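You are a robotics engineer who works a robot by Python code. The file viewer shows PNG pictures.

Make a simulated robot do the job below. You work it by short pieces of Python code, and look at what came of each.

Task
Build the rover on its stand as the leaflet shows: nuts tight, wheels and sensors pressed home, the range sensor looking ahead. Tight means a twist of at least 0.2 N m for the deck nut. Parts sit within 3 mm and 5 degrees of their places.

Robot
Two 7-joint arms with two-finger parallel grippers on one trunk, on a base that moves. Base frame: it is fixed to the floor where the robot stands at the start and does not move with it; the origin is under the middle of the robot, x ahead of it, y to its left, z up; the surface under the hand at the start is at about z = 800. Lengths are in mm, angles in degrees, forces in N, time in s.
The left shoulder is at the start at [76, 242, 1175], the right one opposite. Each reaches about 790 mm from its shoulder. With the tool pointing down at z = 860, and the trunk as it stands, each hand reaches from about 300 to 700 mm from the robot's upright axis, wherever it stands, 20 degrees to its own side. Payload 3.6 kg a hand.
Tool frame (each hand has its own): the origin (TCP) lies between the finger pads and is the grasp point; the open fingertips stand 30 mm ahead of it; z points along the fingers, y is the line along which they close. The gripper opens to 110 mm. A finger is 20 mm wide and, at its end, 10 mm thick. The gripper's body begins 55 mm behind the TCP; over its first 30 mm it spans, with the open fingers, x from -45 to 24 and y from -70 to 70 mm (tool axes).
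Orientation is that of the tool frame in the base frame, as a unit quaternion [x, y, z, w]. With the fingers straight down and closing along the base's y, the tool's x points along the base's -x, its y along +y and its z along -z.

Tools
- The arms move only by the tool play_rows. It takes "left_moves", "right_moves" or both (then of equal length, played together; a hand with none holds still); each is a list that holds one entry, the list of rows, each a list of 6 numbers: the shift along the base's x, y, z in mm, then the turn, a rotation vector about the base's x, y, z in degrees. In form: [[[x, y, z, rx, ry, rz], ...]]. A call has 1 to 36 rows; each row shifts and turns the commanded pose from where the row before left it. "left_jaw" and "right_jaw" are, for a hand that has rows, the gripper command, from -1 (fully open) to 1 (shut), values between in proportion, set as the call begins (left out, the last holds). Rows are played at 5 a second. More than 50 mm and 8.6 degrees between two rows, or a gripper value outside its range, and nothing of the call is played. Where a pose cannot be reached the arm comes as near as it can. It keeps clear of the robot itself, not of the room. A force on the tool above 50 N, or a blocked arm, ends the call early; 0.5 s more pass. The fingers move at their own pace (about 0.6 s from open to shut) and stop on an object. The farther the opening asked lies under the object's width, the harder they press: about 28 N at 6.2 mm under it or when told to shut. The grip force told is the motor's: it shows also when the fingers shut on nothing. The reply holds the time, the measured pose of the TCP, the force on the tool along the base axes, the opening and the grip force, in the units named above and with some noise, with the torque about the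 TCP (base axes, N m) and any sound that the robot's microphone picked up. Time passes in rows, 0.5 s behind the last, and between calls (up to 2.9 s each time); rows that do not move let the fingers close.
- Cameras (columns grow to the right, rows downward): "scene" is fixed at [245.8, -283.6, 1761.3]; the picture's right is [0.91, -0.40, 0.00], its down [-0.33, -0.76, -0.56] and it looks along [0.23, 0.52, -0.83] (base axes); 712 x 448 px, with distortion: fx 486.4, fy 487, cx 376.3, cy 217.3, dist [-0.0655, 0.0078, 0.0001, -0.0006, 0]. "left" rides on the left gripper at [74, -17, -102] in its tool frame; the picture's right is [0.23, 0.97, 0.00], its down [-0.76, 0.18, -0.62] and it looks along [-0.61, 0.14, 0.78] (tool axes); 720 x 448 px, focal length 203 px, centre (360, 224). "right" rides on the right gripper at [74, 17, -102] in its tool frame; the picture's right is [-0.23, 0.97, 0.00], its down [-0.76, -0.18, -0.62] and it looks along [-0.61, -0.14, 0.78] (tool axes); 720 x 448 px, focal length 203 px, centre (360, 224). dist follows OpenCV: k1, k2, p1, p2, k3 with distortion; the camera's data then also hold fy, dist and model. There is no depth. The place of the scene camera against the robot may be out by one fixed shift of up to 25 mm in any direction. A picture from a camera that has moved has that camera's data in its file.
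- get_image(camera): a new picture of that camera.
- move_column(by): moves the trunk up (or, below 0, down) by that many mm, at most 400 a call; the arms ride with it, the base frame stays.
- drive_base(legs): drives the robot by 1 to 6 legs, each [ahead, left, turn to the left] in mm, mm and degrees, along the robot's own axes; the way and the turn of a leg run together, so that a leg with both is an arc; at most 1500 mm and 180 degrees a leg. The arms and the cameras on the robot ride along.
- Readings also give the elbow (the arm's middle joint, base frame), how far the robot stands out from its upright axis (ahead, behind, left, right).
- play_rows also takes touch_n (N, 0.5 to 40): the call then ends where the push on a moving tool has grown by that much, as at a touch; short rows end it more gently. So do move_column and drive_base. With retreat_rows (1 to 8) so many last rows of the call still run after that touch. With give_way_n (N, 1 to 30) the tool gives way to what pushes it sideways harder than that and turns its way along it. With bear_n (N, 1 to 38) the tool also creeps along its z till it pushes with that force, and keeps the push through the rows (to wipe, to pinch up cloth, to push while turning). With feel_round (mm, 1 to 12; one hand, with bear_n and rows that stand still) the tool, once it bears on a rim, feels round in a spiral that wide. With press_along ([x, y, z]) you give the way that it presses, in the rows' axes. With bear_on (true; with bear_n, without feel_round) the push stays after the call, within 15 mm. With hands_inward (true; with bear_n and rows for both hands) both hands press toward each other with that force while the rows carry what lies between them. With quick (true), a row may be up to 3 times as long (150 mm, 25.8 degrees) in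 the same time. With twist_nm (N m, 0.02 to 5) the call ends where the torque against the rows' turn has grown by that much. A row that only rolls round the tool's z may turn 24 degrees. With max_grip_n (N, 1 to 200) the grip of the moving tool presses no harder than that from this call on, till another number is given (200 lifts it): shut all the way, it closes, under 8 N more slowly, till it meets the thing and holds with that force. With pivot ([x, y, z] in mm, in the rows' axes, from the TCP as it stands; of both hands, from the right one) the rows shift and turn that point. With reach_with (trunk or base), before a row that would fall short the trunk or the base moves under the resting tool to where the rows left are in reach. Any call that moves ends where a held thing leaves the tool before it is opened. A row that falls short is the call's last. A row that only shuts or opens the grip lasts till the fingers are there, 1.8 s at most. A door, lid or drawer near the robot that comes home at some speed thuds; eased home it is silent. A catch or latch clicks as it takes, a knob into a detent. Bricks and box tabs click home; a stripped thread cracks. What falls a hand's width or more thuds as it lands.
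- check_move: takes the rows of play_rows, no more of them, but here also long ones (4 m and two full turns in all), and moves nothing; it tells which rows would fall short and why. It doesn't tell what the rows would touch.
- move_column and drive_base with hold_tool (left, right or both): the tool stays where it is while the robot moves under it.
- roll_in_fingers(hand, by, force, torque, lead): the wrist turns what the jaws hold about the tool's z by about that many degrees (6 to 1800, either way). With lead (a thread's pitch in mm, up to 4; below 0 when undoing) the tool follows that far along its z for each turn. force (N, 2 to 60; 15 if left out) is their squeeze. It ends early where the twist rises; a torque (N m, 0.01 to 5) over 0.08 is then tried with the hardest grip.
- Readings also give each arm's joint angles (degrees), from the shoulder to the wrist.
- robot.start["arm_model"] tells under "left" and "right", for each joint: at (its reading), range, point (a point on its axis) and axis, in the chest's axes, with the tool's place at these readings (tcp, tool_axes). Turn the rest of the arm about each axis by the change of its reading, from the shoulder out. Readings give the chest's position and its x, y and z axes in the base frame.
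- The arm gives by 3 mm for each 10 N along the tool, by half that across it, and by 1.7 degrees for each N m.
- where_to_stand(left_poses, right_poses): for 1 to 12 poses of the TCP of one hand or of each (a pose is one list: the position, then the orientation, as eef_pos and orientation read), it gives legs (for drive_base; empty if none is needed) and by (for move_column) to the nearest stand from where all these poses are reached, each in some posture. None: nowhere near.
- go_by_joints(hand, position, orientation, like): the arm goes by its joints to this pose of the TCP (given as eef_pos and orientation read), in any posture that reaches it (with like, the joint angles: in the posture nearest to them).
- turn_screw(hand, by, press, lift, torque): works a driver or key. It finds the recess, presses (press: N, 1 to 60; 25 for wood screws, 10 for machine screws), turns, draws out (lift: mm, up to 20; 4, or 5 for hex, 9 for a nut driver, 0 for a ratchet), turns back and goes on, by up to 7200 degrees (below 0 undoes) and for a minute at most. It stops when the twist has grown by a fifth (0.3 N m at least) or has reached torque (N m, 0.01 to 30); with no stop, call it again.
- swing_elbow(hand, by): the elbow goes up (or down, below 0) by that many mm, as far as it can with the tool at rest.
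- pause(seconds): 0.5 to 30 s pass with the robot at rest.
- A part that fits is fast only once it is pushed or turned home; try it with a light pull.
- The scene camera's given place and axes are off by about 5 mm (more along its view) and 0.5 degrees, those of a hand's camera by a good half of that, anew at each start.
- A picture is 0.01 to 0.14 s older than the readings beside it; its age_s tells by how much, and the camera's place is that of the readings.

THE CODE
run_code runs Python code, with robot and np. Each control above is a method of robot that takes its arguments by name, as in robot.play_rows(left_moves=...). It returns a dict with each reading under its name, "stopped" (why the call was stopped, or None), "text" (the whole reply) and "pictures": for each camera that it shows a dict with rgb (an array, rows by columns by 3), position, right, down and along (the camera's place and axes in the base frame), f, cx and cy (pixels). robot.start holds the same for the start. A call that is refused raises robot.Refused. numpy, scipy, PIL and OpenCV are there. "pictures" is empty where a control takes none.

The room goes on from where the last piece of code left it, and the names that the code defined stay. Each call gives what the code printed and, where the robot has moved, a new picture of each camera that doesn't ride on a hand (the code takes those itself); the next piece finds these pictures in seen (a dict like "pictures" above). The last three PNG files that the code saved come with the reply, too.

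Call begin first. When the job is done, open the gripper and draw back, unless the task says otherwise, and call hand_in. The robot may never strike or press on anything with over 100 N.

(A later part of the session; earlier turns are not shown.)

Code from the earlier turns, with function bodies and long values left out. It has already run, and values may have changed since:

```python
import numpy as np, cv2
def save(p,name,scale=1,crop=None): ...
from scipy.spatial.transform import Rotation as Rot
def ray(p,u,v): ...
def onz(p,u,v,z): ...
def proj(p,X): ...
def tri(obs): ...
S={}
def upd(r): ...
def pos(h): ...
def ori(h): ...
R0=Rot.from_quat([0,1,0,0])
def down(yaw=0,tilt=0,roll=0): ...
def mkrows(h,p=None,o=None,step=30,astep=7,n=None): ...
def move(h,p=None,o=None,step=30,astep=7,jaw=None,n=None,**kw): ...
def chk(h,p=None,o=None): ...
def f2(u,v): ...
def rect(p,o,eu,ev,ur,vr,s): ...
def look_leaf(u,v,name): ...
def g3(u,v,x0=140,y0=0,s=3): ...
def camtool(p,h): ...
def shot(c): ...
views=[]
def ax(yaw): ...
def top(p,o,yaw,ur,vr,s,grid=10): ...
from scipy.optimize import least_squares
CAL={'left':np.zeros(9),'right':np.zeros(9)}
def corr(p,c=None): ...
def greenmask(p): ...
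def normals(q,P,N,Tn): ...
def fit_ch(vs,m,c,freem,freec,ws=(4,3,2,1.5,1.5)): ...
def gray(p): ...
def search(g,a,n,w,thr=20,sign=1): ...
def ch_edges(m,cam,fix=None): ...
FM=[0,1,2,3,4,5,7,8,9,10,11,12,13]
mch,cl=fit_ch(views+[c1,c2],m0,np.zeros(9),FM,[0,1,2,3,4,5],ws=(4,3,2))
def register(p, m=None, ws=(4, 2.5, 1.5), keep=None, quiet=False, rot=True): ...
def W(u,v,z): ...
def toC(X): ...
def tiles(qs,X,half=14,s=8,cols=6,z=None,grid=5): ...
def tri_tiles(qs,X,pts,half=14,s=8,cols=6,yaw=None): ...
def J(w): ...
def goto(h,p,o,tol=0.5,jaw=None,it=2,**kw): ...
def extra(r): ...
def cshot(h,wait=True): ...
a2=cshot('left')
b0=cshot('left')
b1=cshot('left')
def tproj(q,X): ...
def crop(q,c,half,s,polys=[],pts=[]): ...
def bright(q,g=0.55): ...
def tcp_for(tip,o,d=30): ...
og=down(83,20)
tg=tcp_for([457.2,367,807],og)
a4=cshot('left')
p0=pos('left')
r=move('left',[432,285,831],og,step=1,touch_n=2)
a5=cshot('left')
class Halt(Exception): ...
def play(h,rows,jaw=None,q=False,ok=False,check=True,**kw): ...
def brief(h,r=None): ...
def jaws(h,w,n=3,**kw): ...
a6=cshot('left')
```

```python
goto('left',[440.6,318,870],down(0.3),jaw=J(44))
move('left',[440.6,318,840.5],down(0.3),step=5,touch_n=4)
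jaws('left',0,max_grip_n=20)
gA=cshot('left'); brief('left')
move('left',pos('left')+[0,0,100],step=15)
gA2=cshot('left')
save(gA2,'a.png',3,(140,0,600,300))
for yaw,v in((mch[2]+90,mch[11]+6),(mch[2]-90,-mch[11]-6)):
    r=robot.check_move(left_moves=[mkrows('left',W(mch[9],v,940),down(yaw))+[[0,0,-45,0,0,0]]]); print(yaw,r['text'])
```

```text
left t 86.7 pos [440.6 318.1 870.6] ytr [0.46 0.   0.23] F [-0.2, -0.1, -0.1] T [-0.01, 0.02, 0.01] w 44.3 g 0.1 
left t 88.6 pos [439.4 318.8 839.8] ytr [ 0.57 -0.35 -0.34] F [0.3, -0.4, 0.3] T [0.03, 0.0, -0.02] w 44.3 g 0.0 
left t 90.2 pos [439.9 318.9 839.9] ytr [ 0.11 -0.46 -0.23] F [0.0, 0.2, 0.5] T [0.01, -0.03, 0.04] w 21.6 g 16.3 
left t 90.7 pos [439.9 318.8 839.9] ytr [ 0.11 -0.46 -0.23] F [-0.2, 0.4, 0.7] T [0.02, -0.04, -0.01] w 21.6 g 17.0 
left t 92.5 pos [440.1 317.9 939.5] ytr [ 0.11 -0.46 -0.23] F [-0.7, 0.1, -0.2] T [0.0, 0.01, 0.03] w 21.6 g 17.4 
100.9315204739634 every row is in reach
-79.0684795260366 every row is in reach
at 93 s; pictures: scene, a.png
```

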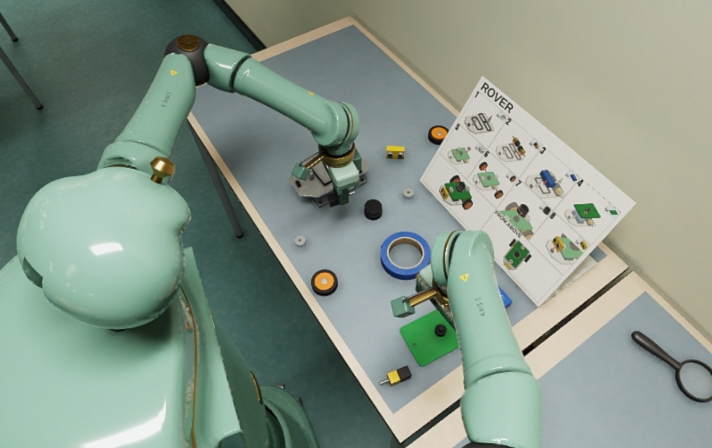

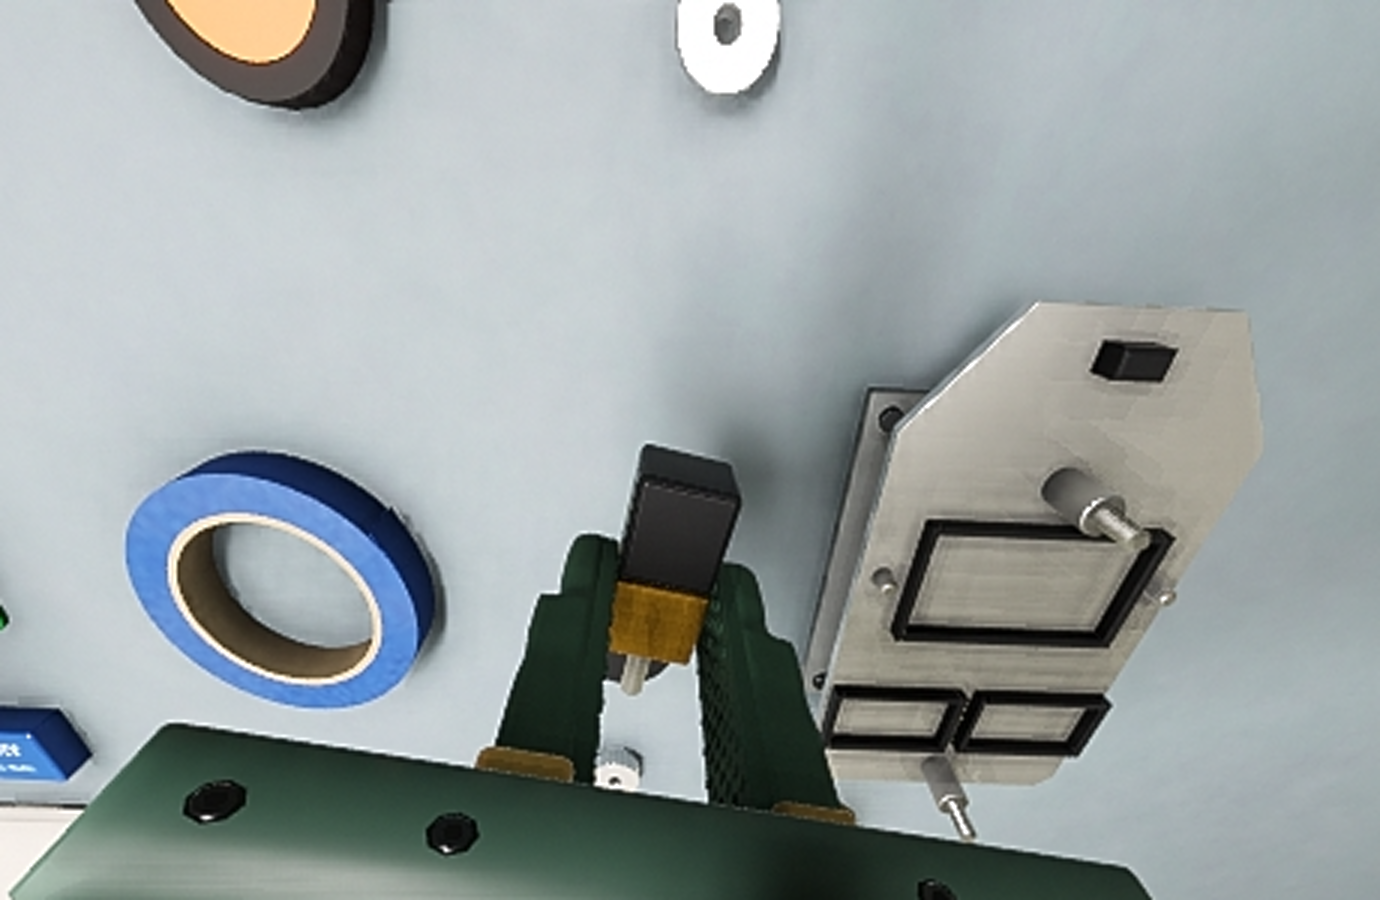

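```python
YC=mch[2]
def boxlines(c,half,R=None):
    R=Rot.identity() if R is None else R
    s=np.array([[-1,-1],[1,-1],[1,1],[-1,1],[-1,-1]],float); out=[]
    for z in(-1,1): out.append(np.array(c)+R.apply(np.c_[s,np.full(5,z)]*half))
    for a in s[:4]: out.append(np.array(c)+R.apply(np.array([[*a,-1],[*a,1]])*half))
    return out
move('left',W(mch[9],mch[11]+6,950),down(YC+90))
goto('left',W(mch[9],mch[11]+6,912),down(YC+90),step=10)
h1=cshot('left')
def pocketlines(cu,cv,hu,hv,z): return np.array([W(cu+a*hu,cv+b*hv,z) for a,b in[(-1,-1),(1,-1),(1,1),(-1,1),(-1,-1)]])
raw=lambda q:q
def reg(q,**k):
    p=dict(q); p['hand']='zero'; CAL['zero']=np.array([0,0,0,0,0,0,0,.5,.5]); r,z=register(p,**k); r['hand']=q['hand']; return r,z
h1r,z=reg(h1)
pl_=[(tproj(h1,l),(255,0,0)) for l in boxlines([5.3,0,28.4],[22,11,11])]
im=crop(bright(h1),(360,190),(80,60),8,pl_+[(proj(h1r,pocketlines(mch[9],mch[11],mch[10],mch[12],mch[3]+mch[4])),(0,255,255))])
save(im,'a.png'); save(h1,'b.png',3,(140,0,600,300))
```

```text
left t 96.4 pos [497.2 490.7 949.2] ytr [100.87   0.57   0.03] F [0.3, 0.7, -0.1] T [0.0, 0.01, 0.02] w 21.6 g 16.9 
left t 99.0 pos [496.6 490.8 914.3] ytr [101.03  -0.23   0.1 ] F [0.1, -0.3, -0.8] T [0.01, 0.03, 0.05] w 21.6 g 16.9 
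reg [-0.39  2.29  0.03 -0.04 -0.34 -0.04] n 177 rms 0.25
at 100 s; pictures: scene, a.png, b.png
```

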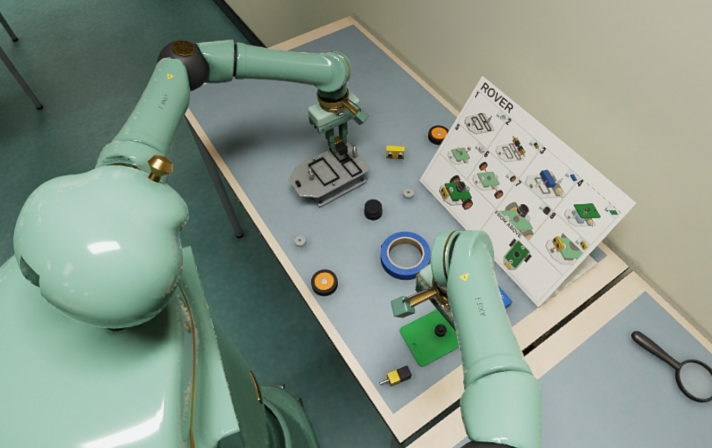

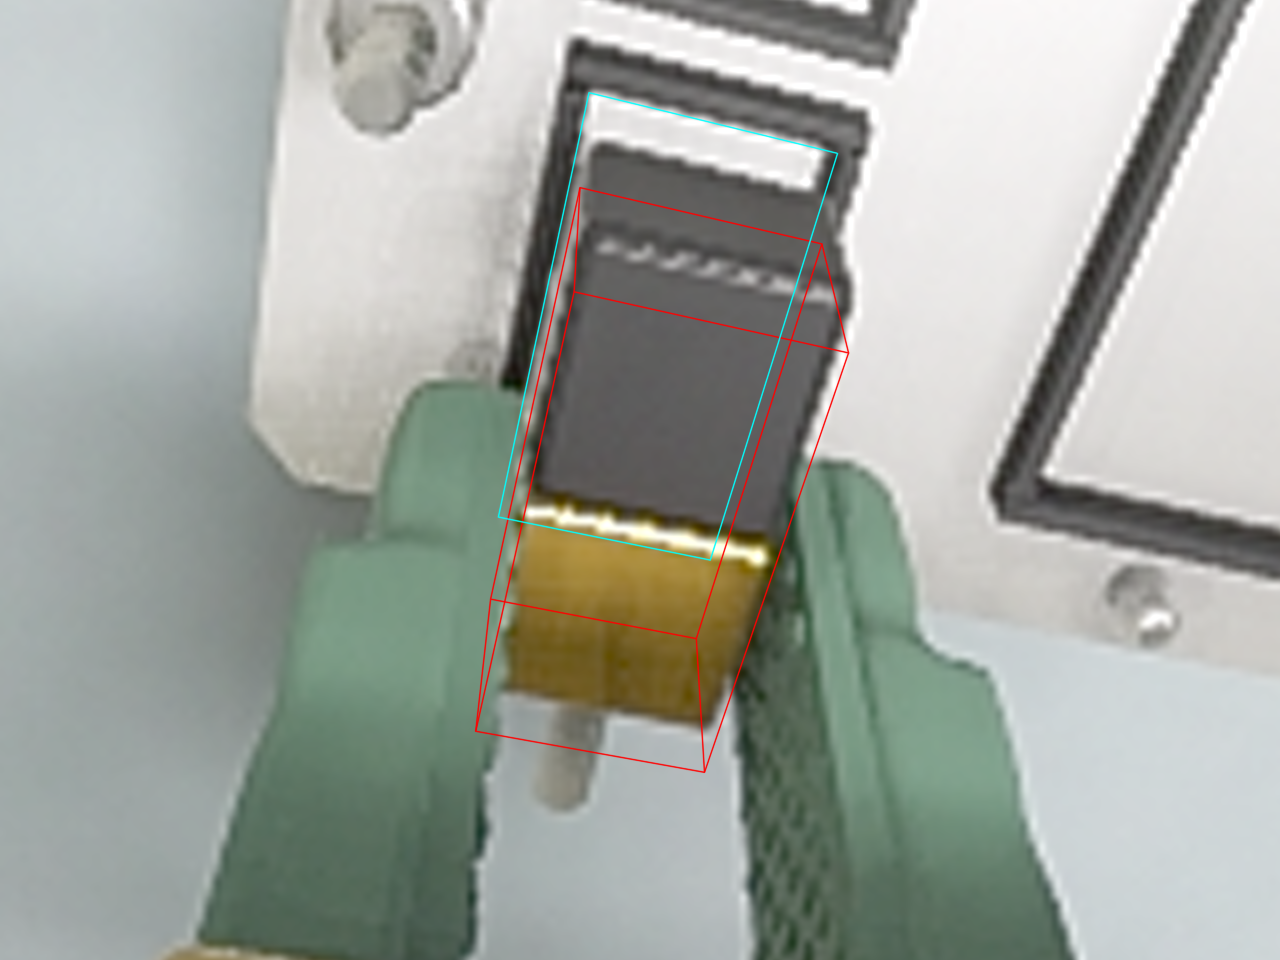

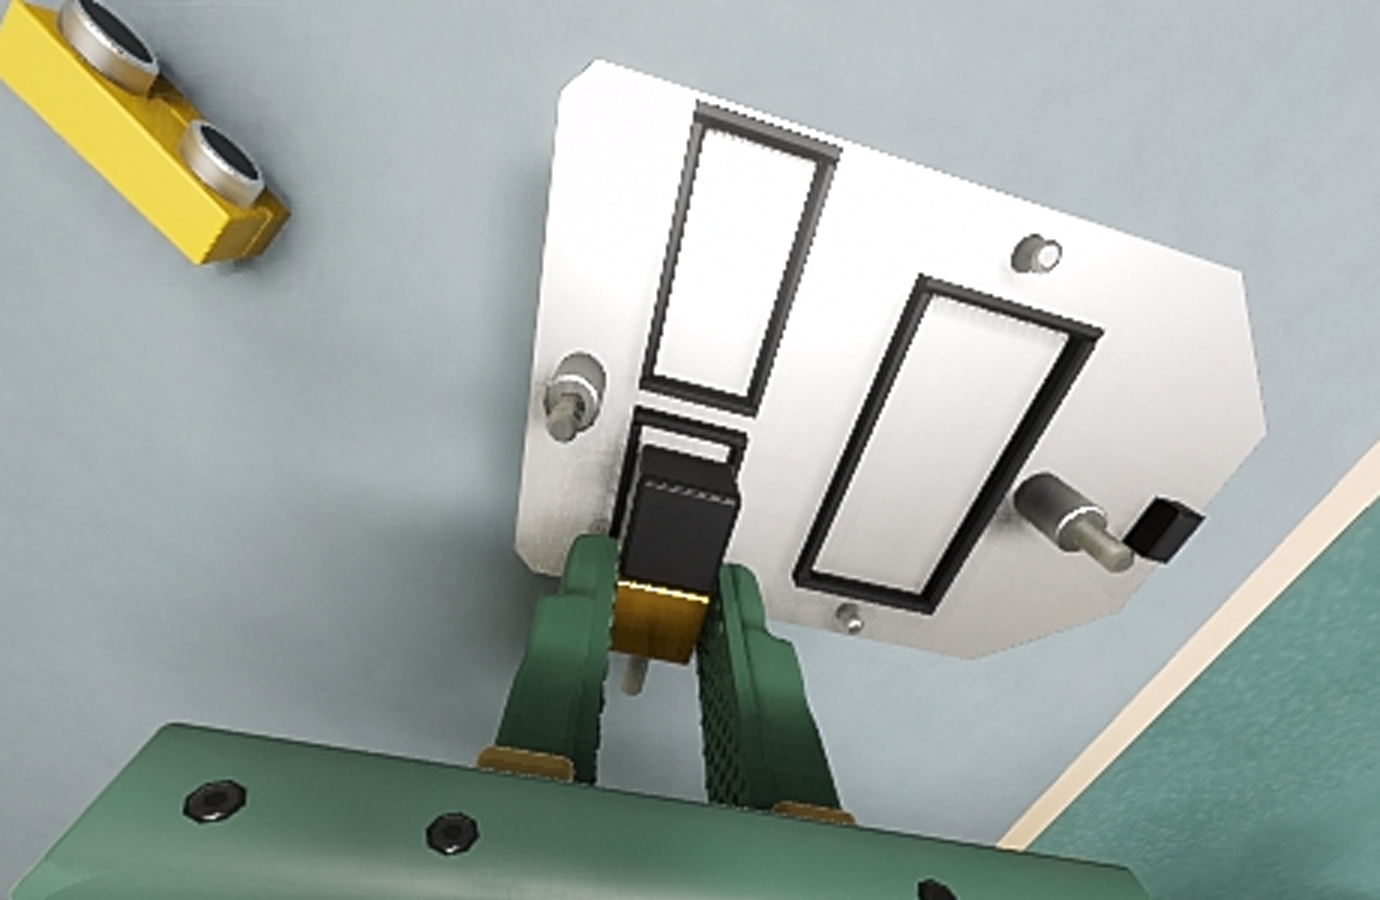

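```python
for q in (a2,a6,gA,gA2,h1):
    qq,z=reg(q,ws=(6,4,2.5,1.5))
ims=[top(q,[434,319,821.5],0,(-40,110),(-40,40),5) for q in (a5,a6,gA)]
save(np.vstack(ims),'a.png')
ims=[top(q,W(0,0,mch[3]+mch[4]),YC,(-90,110),(-60,60),5,0) for q in (h1,h1r)]
for im in ims:
    for cu,cv,hu,hv in [(0,0,mch[7],mch[8]),(mch[9],mch[11],mch[10],mch[12]),(mch[9],-mch[11],mch[10],mch[12])]:
        for e in (0,mch[5]):
            cv2.rectangle(im,(int(round((cu-hu-e+90)*5)),int(round((60-cv-hv-e)*5))),(int(round((cu+hu+e+90)*5)),int(round((60-cv+hv+e)*5))),(255,0,0),1)
save(np.vstack(ims),'b.png')
```

```text
reg [ 0.44  0.26 -2.24 -0.04  0.01 -0.11] n 139 rms 0.18
reg [ 0.39  0.85 -1.85 -0.25  0.1  -0.17] n 172 rms 0.27
reg [ 2.8   2.53 -2.37 -0.26  0.21 -0.39] n 83 rms 0.47
reg [ 1.71  0.46 -1.37 -0.22  0.05 -0.21] n 199 rms 0.24
reg [-0.39  2.3   0.04 -0.04 -0.34 -0.05] n 177 rms 0.24
at 100 s; pictures: a.png, b.png
```

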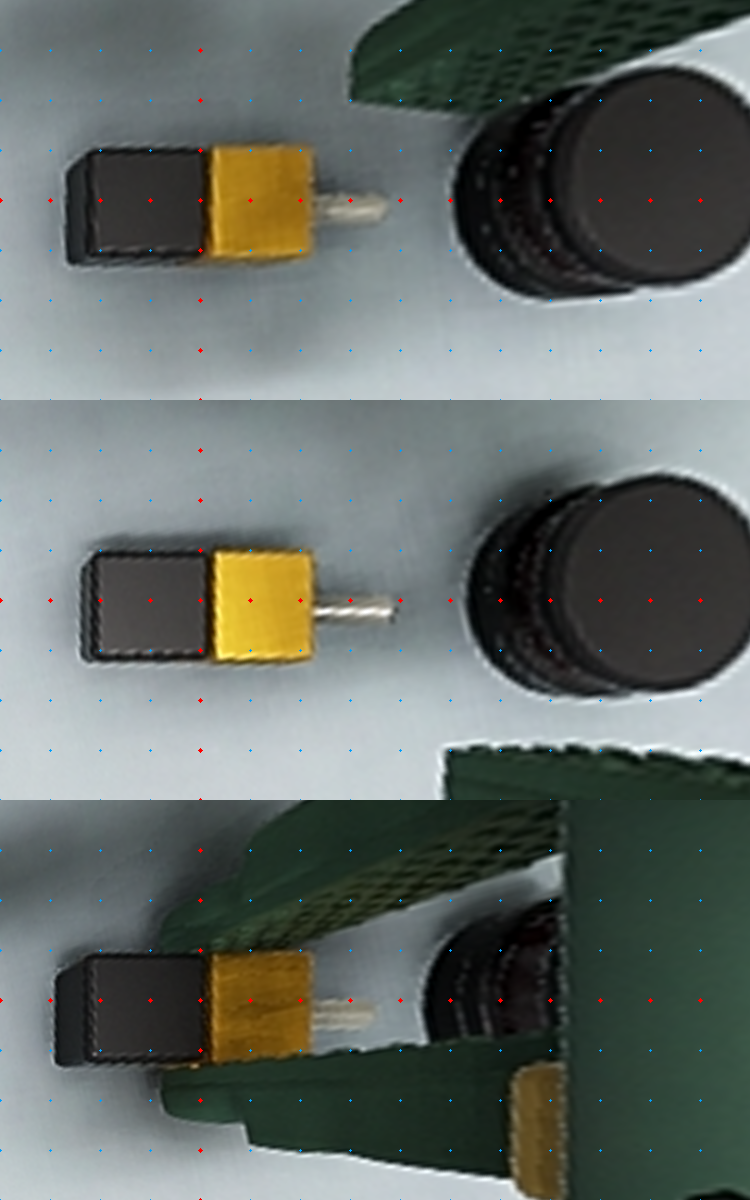

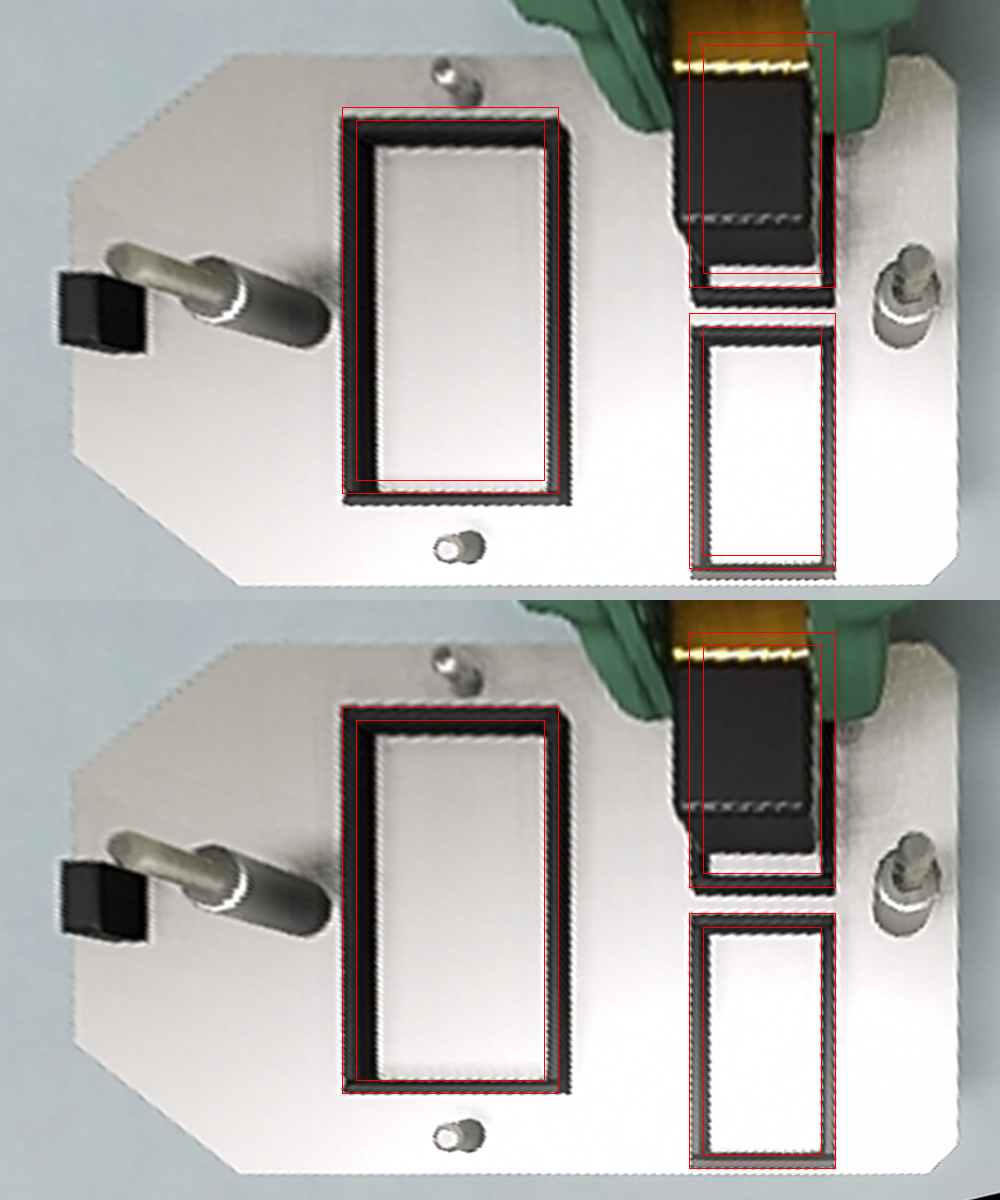

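```python
for q in (b0,b1,a5,a6,gA,gA2,h1):
    print(q['rot'].inv().apply(q['position']-q['tcp']), q['rot'].inv().apply(q['along'])*100,q['tcp'],q['age_s'])
for i in range(3):
    upd(robot.pause(seconds=1)); brief('left'); q=corr(shot('left')); print(q['rot'].inv().apply(q['position']-q['tcp'])); reg(q)
print(S['left_joint angles'],S['chest position'],S['robot x, y, heading'])
ims=[crop(bright(q),(360,190),(40,60),6,[(tproj(q,l),(255,0,0)) for l in boxlines([5.3,0,28.9],[22,11,10.5])]) for q in (gA,gA2,q)]
save(np.hstack(ims),'a.png')
```

```text
[  76.96  -18.68 -101.2 ] [-61.43  14.73  77.52] [420.9 290.5 846.2] 0.055
[  75.36  -18.1  -102.32] [-61.29  14.68  77.64] [420.1 290.7 830.6] 0.034
[  76.1   -17.95 -102.74] [-61.36  15.3   77.47] [443.1 297.2 898.4] 0.042
[  74.69  -18.66 -101.96] [-61.37  15.01  77.51] [462.2 318.8 906.2] 0.052
[  74.96  -19.34 -101.67] [-61.41  14.75  77.53] [439.9 318.8 839.9] 0.055
[  76.75  -18.53 -100.36] [-61.52  14.81  77.43] [440.3 317.9 939. ] 0.03
[  77.99  -18.98 -101.15] [-61.15  15.08  77.68] [496.7 490.7 914.2] 0.053
left t 100.5 pos [496.7 490.7 914.2] ytr [101.03  -0.23   0.1 ] F [-1.1, 0.0, 0.0] T [-0.01, 0.0, 0.03] w 21.6 g 16.5 
[  77.99  -18.98 -101.15]
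reg [-0.38  2.29  0.02 -0.03 -0.3  -0.04] n 177 rms 0.22
left t 101.5 pos [496.7 490.7 914.2] ytr [101.03  -0.23   0.1 ] F [0.9, -0.6, -1.0] T [0.0, 0.01, 0.03] w 21.6 g 16.7 
[  77.99  -18.98 -101.15]
reg [-0.39  2.29  0.02 -0.03 -0.34 -0.04] n 177 rms 0.24
left t 102.5 pos [496.7 490.7 914.2] ytr [101.03  -0.23   0.1 ] F [-0.1, 0.2, -0.9] T [0.03, 0.01, 0.03] w 21.6 g 17.2 
[  77.99  -18.98 -101.15]
reg [-0.39  2.29  0.02 -0.03 -0.29 -0.04] n 177 rms 0.22
[107.2, 67.3, -115.7, 80.8, 121.8, -86.6, 138.1] [57.0, 0.8, 1180.4] [-3.6, 3.3, 0.0]
at 103 s; pictures: scene, a.png
```

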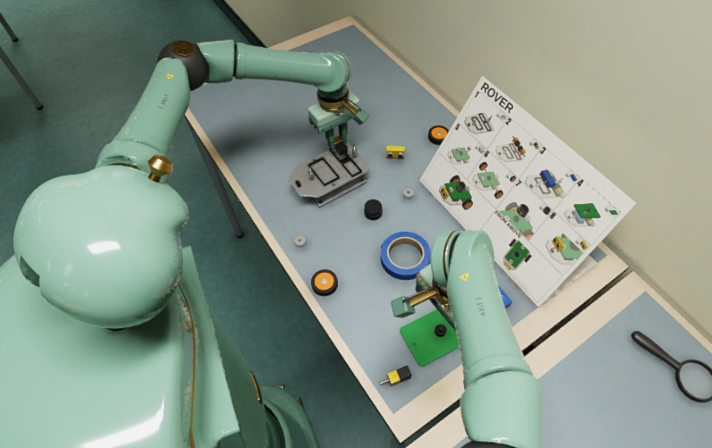

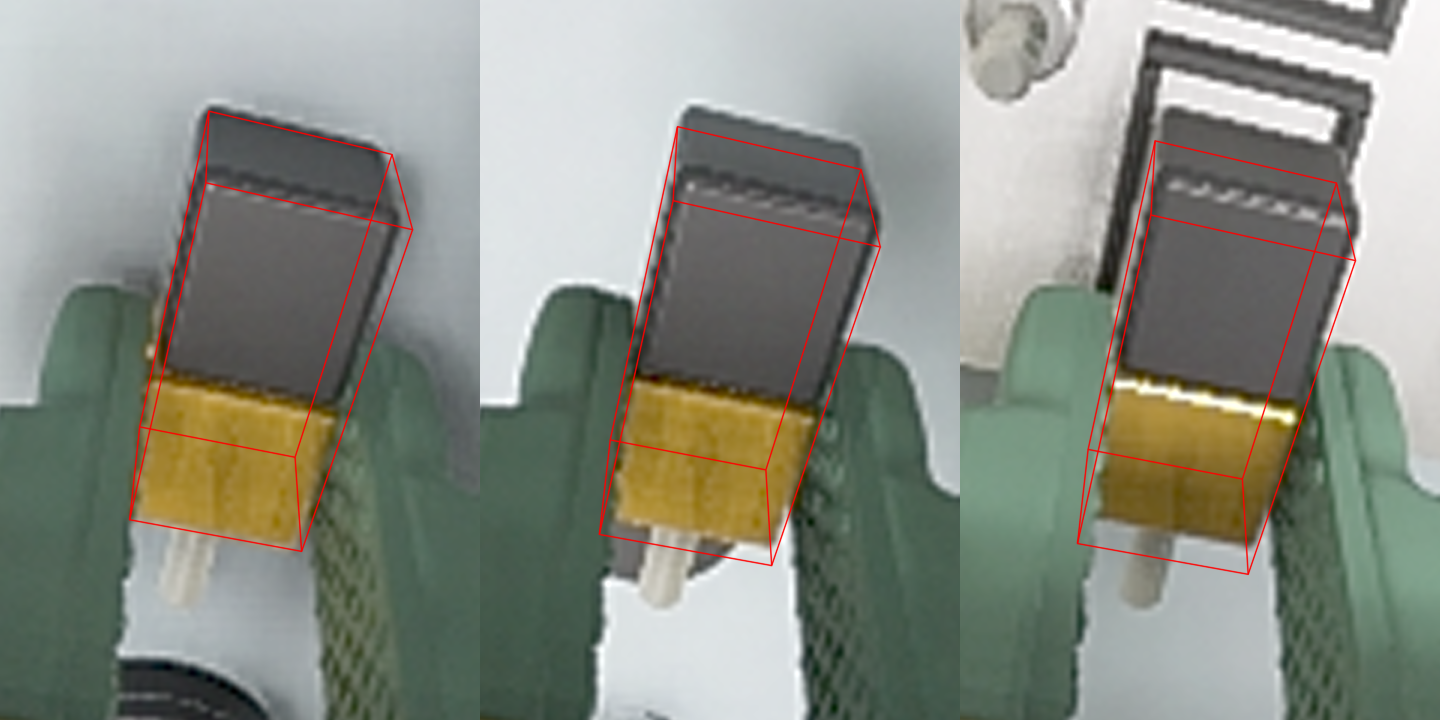

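```python
def mount(h):
    s=-1 if h=='left' else 1
    t=np.array([74,17*s,-102.]); M=np.array([[-0.2275*s,0.9738,0],[-0.7615,-0.1785*s,-0.6235],[-0.607,-0.1415*s,0.782]]).T
    U,_,Vt=np.linalg.svd(M); return t,U@Vt
def corr(p,c=None):
    if p['hand']=='zero': return p
    if c is None: c=CAL[p['hand']]
    t,M=mount(p['hand']); Rt=p['rot'].as_matrix()
    q=dict(p); q['position']=p['tcp']+Rt@(t+c[:3])
    q['right'],q['down'],q['along']=(Rt@M@Rot.from_rotvec(c[3:6],degrees=True).as_matrix()).T
    q['f']=203.3+c[6]; q['cx']=359.5+c[7]; q['cy']=223.5+c[8]
    return q
allL=views+[a2,a6,gA2,h1]
mch2,cl=fit_ch(allL,mch,np.array([2,-1.5,0,-.57,.34,.1,0,0,0]),FM,[0,1,2,3,4,5],ws=(5,3,2,1.5))
CAL['left']=cl
for p in allL+[gA]: register(p,mch2)
```

```text
rms [0.81, 0.67, 1.37, 0.54, 0.63, 0.48, 0.38, 0.49, 0.52, 0.55, 0.39, 1.23, 0.39, 0.53] [216, 216, 199, 216, 194, 186, 216, 201, 187, 204, 139, 169, 197, 177]
{'x': 440.65, 'y': 444.06, 'yaw': 10.65, 'z0': 853.64, 'h': 6.62, 't': 2.85, 'bu': 0.0, 'bhu': 18.88, 'bhv': 35.71, 'mu': 62.29, 'mhu': 11.77, 'mv': 28.02, 'mhv': 22.63, 'bias': -0.13}
cal [ 1.76  2.11  2.85 -0.13 -0.57 -0.17  0.    0.    0.  ]
reg [ 0.78 -0.09 -0.81 -0.02  0.01 -0.05] n 216 rms 0.19
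reg [-0.55  0.33 -0.99 -0.1   0.01 -0.02] n 216 rms 0.24
reg [ 0.31  1.1   0.31  0.01 -0.    0.1 ] n 216 rms 0.19
reg [-0.4   0.15 -0.42  0.23 -0.01 -0.04] n 215 rms 0.25
reg [-1.18 -0.13  0.35  0.33 -0.01 -0.02] n 215 rms 0.24
reg [ 0.01  0.1  -0.33  0.09  0.    0.27] n 186 rms 0.23
reg [ 0.29 -0.18 -0.3   0.01  0.   -0.2 ] n 216 rms 0.20
reg [ 0.2   0.03  1.08  0.03 -0.   -0.06] n 202 rms 0.25
reg [-0.37 -0.28 -0.36  0.02  0.01 -0.09] n 186 rms 0.20
reg [ 0.33  0.94 -1.06  0.05  0.01 -0.03] n 215 rms 0.20
reg [-0.77 -0.72  0.78  0.07 -0.   -0.11] n 141 rms 0.20
reg [ 0.07 -0.89  1.55  0.22  0.01 -0.18] n 176 rms 0.30
reg [-0.22 -0.8   0.44  0.03 -0.01 -0.13] n 199 rms 0.21
reg [-0.   -0.33 -0.11 -0.04  0.07  0.09] n 177 rms 0.25
reg [ 1.42 -2.1   0.52  0.01 -0.01 -0.18] n 85 rms 0.43
at 103 s; pictures: none, as the robot has not moved
```

```python
def camq(h,c=None):
    return corr({'hand':h,'tcp':np.zeros(3),'rot':Rot.identity()},c)
tipobs=[((10,-55,30),(421,499)),((10,55,30),(889,598)),((10,-24.9,30),(557,527)),((10,24.9,30),(776,574)),((10,-39,30),(494,514)),((10,39,30),(824,587))]
for c in (cl,np.array([2,-1.5,0.5,-.57,.34,.1,0,0,0])):
    print(np.array([proj(camq('left',c),X)[0]-g3(*uv) for X,uv in tipobs]).T)
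ims=[]
for q,w in ((a2,110.1),(a6,49.7)):
    cq=camq('left')
    for s in(-1,1):
        l=proj(cq,[[10,s*w/2,0],[10,s*w/2,30],[-10,s*w/2,30],[-10,s*w/2,0]])
        ims.append(crop(bright(q),proj(cq,[0,s*w/2,25])[0],(22,25),8,[(l,(255,0,0))]))
save(np.hstack(ims),'a.png')
```

```text
[[ 0.78 -2.52  0.4  -3.61  0.66 -1.19]
 [ 0.49 -0.08  0.71 -0.31  0.64 -0.73]]
[[ 3.23 -2.78  2.4  -2.87  2.91 -0.9 ]
 [-1.09 -2.32 -1.   -2.32 -1.01 -2.84]]
at 103 s; pictures: a.png
```

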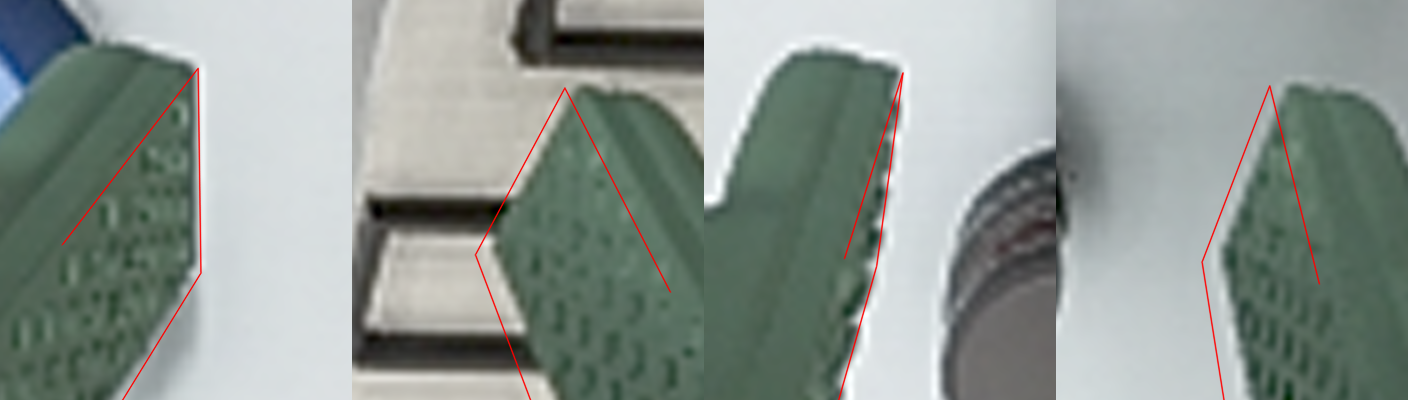

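```python
mch=mch2.copy(); YC=mch[2]; EU,EV=ax(YC); OC=np.array([mch[0],mch[1],0]); Z0=mch[3]
def reg(q,m=None,**k):
    r,z=register(q,m,**k)
    m=mch if m is None else m
    C=np.array([m[0],m[1],m[3]]); Rr=Rot.from_rotvec(z[3:],degrees=True)
    r['tcp']=C+Rr.apply(q['tcp']-C)+z[:3]; r['rot']=Rr*q['rot']
    return r,z
h1=corr(h1); h1r,z=reg(h1)
mc=np.array([6.2,0.3,28.6])
ims=[crop(bright(q),(360,190),(40,60),8,[(tproj(q,l),(255,0,0)) for l in boxlines(mc,[22,11,10.8])]) for q in (corr(gA2),h1)]
save(np.hstack(ims),'a.png')
print(toC(h1r['tcp']+h1r['rot'].apply(mc+[0,0,10.8])), 'target',mch[9],mch[11],Z0,Z0+mch[4])
```

```text
reg [-0.   -0.33 -0.11 -0.04  0.07  0.09] n 177 rms 0.25
[ 63.3   28.91 874.61] target 62.28661389606282 28.023436293296925 853.6378035206502 860.2615320919539
at 103 s; pictures: a.png
```

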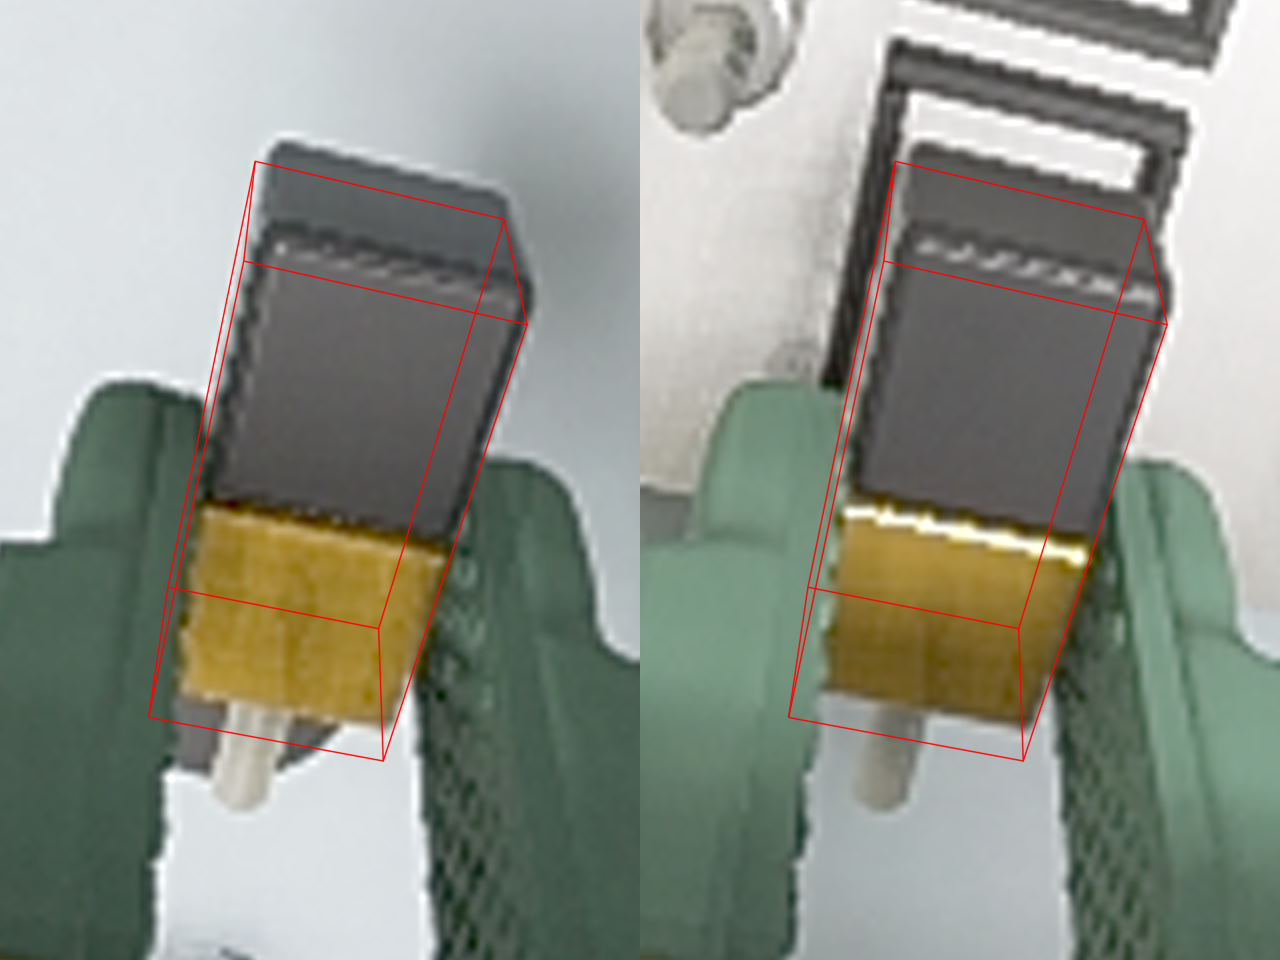

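```python
def linedist(q,A,B,uv):
    a,b=proj(q,[A,B]); t=(b-a)/np.linalg.norm(b-a); d=np.array(uv)-a; return d[0]*t[1]-d[1]*t[0]
def c8(u,v,c=(360,190),half=(40,60),s=8): return (int(c[0]-half[0])+u/s,int(c[1]-half[1])+v/s)
cq=camq('left')
E=[([22,-11,10.5],[22,11,10.5],[(300,147),(470,185)]),([21.7,-11,-10.2],[21.7,11,-10.2],[(300,244),(480,286)]),([-21.8,-11,-10.8],[-21.8,11,-10.8],[(200,692),(370,719)]),
   ([-22,-10.8,-10.8],[0,-10.8,-10.8],[(200,515),(182,680)]),([-22,10.8,-10.8],[0,10.8,-10.8],[(445,555),(392,715)]),([2,10.3,-10.2],[22,10.3,-10.2],[(520,335),(460,525)]),([2,-10.3,10.2],[22,-10.3,10.2],[(265,175),(222,400)])]
def f(z):
    R=Rot.from_rotvec([0,0,z[3]],degrees=True)
    return [linedist(cq,z[:3]+R.apply(A),z[:3]+R.apply(B),c8(*p)) for A,B,ps in E for p in ps]
s=least_squares(f,np.r_[mc,0]); print(s.x,s.fun)
for zf in (28.5,30):
    s2=least_squares(lambda z:f(np.r_[z[:2],zf,z[2]]),[7,0,0]); print(zf,s2.x,s2.fun)
```

```text
[ 6.92  1.44 32.81 -0.51] [ 0.11  0.16 -0.02 -0.36 -0.13  0.33  0.59 -1.33  0.69  0.92 -0.86 -0.85  0.63  0.31]
28.5 [ 8.8   0.87 -0.61] [-0.57 -0.56 -0.36 -0.73  1.37  1.78  0.02 -1.82  1.25  1.49 -0.33 -0.32 -0.   -0.21]
30 [ 8.14  1.07 -0.57] [-0.33 -0.3  -0.24 -0.6   0.84  1.27  0.22 -1.65  1.05  1.29 -0.52 -0.51  0.22 -0.03]
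at 103 s; pictures: none, as the robot has not moved
```

```python
def nudge(h,d,dyaw=0,n=1,**kw):
    return play(h,[list(np.r_[d,0,0,dyaw]/n)]*n,**kw)
def yaw_of(R): 
    x=R.apply([-1,0,0]); return np.degrees(np.arctan2(x[1],x[0]))
def servo(h,pt,target,Rt,tol=0.35,it=4,regf=None,rtol=0.5,verbose=True):
    # pt: point in the tool frame that is to come to target (chassis-registered); Rt: wanted tool orientation
    for i in range(it+1):
        q=cshot(h); qr,z=(regf or reg)(q,quiet=not verbose)
        X=qr['tcp']+qr['rot'].apply(pt); dr=Rt*qr['rot'].inv(); e=np.array(target)-X
        rv_=dr.as_rotvec(degrees=True)
        print('  err uvz',np.array([e@EU,e@EV,e[2]]),'rot',rv_)
        if (np.linalg.norm(e[:2])<tol and abs(e[2])<1.0 and np.linalg.norm(rv_)<rtol) or i==it: break
        if np.linalg.norm(rv_)<rtol*0.6: dr=Rot.identity(); rv_=np.zeros(3)
        d=np.array(target)-(qr['tcp']+(dr*qr['rot']).apply(pt))
        n=int(np.ceil(np.linalg.norm(d)/6))
        play(h,[list(np.r_[d,rv_]/n)]*n,q=True)
    brief(h); return qr
mb=np.array([7.3,1.3,42.8])
qr=servo('left',mb,W(mch[9],mch[11],Z0+mch[4]+2.5),down(YC+90-0.3))
im=crop(bright(qr),(360,190),(50,60),8,[(proj(qr,pocketlines(mch[9],mch[11],mch[10],mch[12],Z0+mch[4])),(0,255,255))])
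save(im,'a.png')
```

```text
reg [ 0.01 -0.33 -0.11 -0.04  0.08  0.09] n 177 rms 0.26
  err uvz [-0.02  0.24 -8.45] rot [ 0.29 -0.14 -0.78]
reg [ 0.91  0.27  0.94 -0.07  0.07  0.01] n 175 rms 0.28
  err uvz [0.06 0.25 0.86] rot [-0.18 -0.01  0.21]
left t 104.3 pos [495.7 489.8 903.9] ytr [100.14   0.23  -0.1 ] F [-0.1, 0.3, -0.3] T [0.02, 0.0, -0.01] w 21.6 g 17.0
at 104 s; pictures: scene, a.png
```

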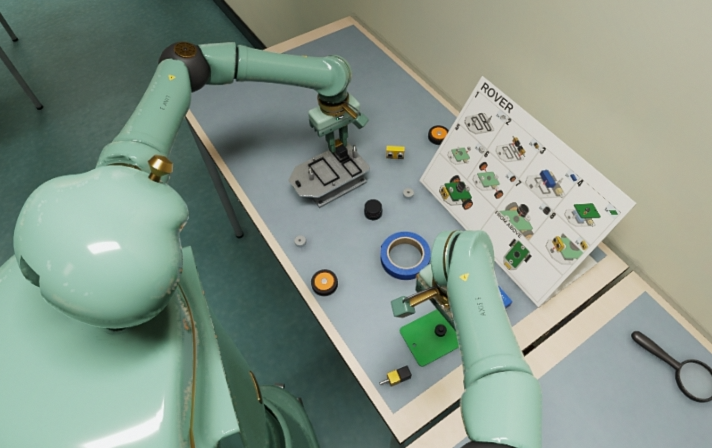

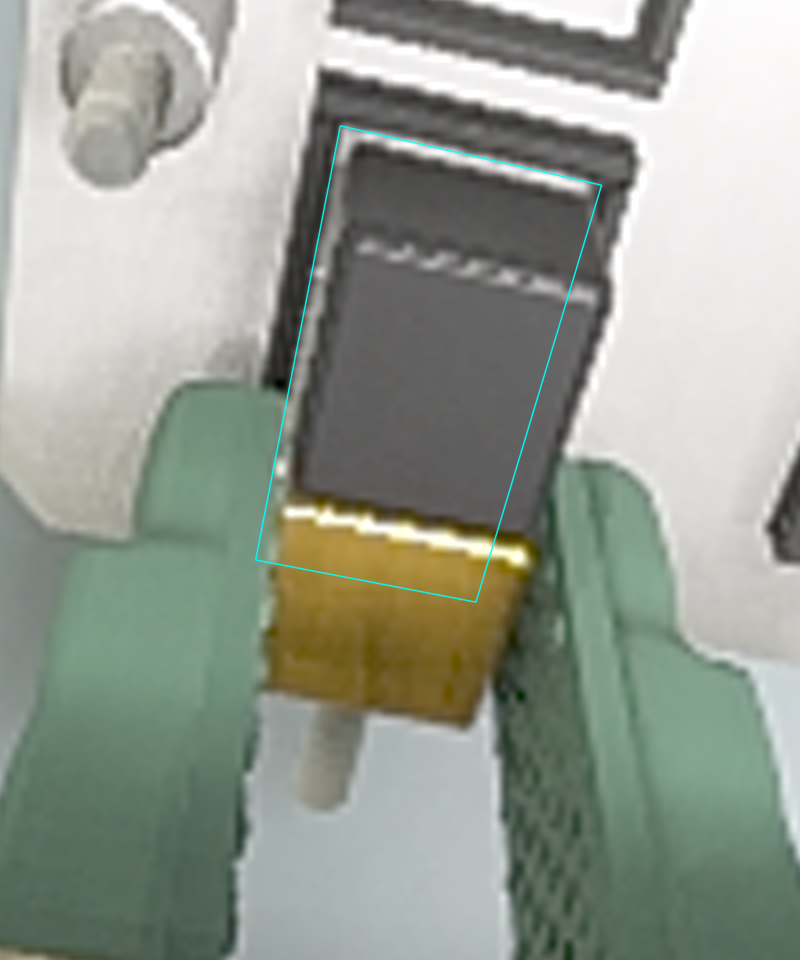

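```python
r=play('left',[[0,0,-1,0,0,0]]*12,touch_n=3,ok=True)
q=cshot('left'); qr,z=reg(q); brief('left')
print(toC(qr['tcp']+qr['rot'].apply(mb)))
save(crop(bright(qr),(360,190),(50,60),8),'a.png')
```

```text
> stopped in row 6 (left hand): the force on the tool changed by as much as was asked; the commanded pose now lies on the row's line, as far along as the tool got
left t 106.0 pos [497.8 490.8 901.9] ytr [100.14   0.23  -0.1 ] F [-0.3, 0.6, -0.6] T [0.02, -0.04, 0.0] w 21.6 g 16.6 STOP
reg [-1.15  0.21 -0.42 -0.1   0.07  0.  ] n 177 rms 0.26
left t 106.5 pos [497.9 490.8 901.9] ytr [100.14   0.23  -0.1 ] F [-0.2, 0.0, -1.0] T [0.03, 0.02, 0.0] w 21.6 g 16.5 
[ 62.53  28.67 858.5 ]
at 106 s; pictures: scene, a.png
```

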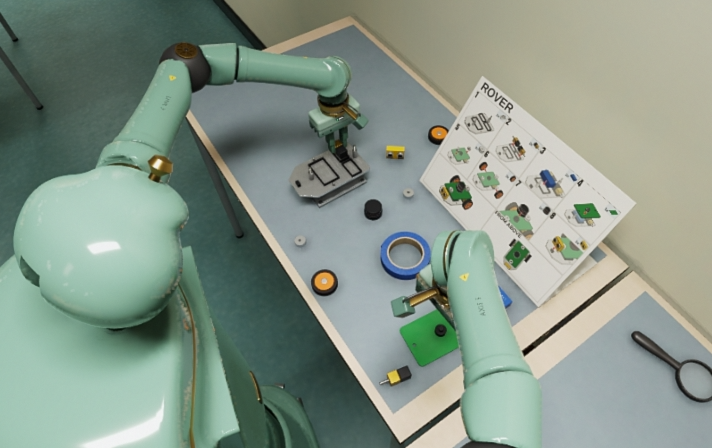

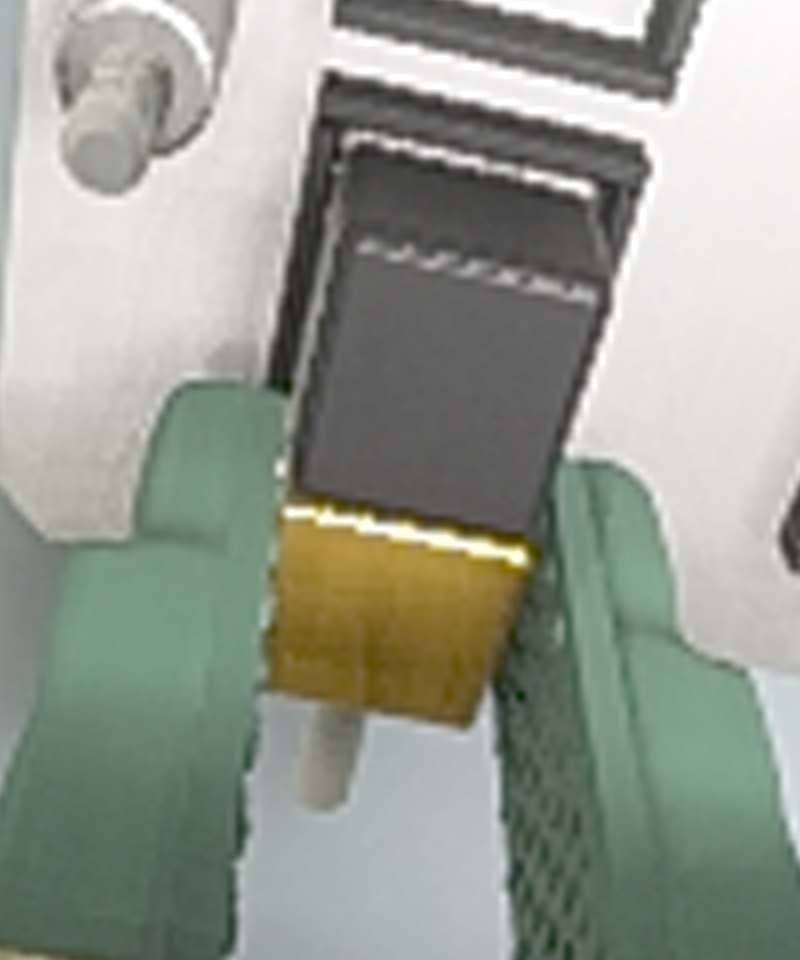

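```python
nudge('left',-0.8*EV-0.1*EU)
r=play('left',[[0,0,-1,0,0,0]]*9,touch_n=4,ok=True)
q=cshot('left'); qr,z=reg(q); brief('left')
print(toC(qr['tcp']+qr['rot'].apply(mb)))
save(crop(bright(qr),(360,190),(50,60),8),'a.png')
```

```text
left t 106.8 pos [497.8 490.7 901.9] ytr [100.3    0.16  -0.01] F [0.3, 1.5, -0.7] T [0.0, 0.02, 0.0] w 21.6 g 16.6 
   > stopped in row 4 (left hand): the force on the tool changed by as much as was asked; the commanded pose now lies on the row's line, as far along as the tool got
left t 108.1 pos [495.9 488.7 900.7] ytr [100.14   0.16  -0.01] F [0.0, -0.4, 0.1] T [-0.02, 0.0, -0.01] w 21.6 g 17.1 STOP
reg [ 0.13  1.19  1.11 -0.05  0.06  0.23] n 163 rms 0.22
left t 108.6 pos [496.  488.7 900.7] ytr [100.14   0.16  -0.01] F [0.4, 0.4, -0.4] T [0.0, 0.03, -0.02] w 21.6 g 16.4 
[ 61.55  27.87 858.9 ]
at 109 s; pictures: scene, a.png
```

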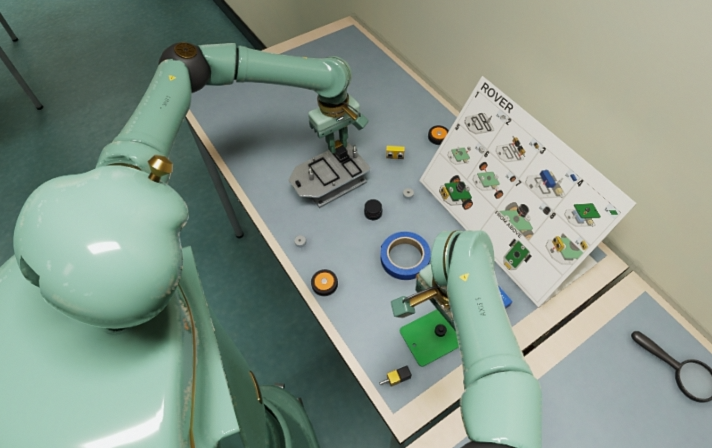

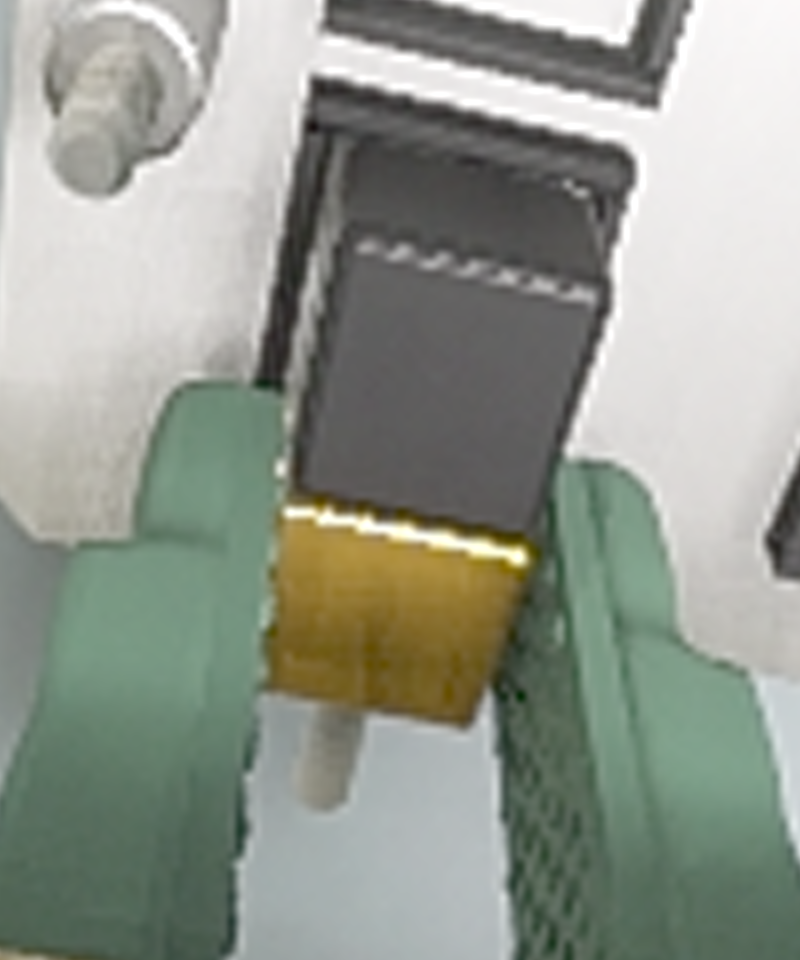

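```python
nudge('left',0.7*EU+0.1*EV+[0,0,0.5])
r=play('left',[[0]*6]*3,bear_n=8,feel_round=2,max_grip_n=28,ok=True)
q=cshot('left'); qr,z=reg(q); brief('left')
print(toC(qr['tcp']+qr['rot'].apply(mb)))
save(crop(bright(qr),(360,190),(50,60),8),'a.png')
```

```text
left t 109.0 pos [496.7 489.6 900.8] ytr [100.14   0.16  -0.01] F [-0.4, 0.1, -1.3] T [0.0, 0.0, -0.04] w 21.6 g 16.4 
   > the left tool went since the first touch: [-0.6, 0.1, -6.5]
   > stopped in row 3 (left hand): it sank and bears again, or is held from two sides; the commanded pose is now the measured one
left t 111.8 pos [496.4 490.7 894.9] ytr [100.71  -0.43  -0.2 ] F [-0.5, 0.5, 1.5] T [0.02, -0.02, -0.02] w 21.4 g 27.8 STOP
reg [-0.08  0.54 -0.22 -0.07  0.14  0.41] n 166 rms 0.30
left t 112.4 pos [496.4 490.7 894.9] ytr [100.71  -0.43  -0.2 ] F [0.3, 0.3, 1.5] T [0.06, 0.0, -0.01] w 21.4 g 27.4 
[ 62.08  28.92 851.75]
at 112 s; pictures: scene, a.png
```

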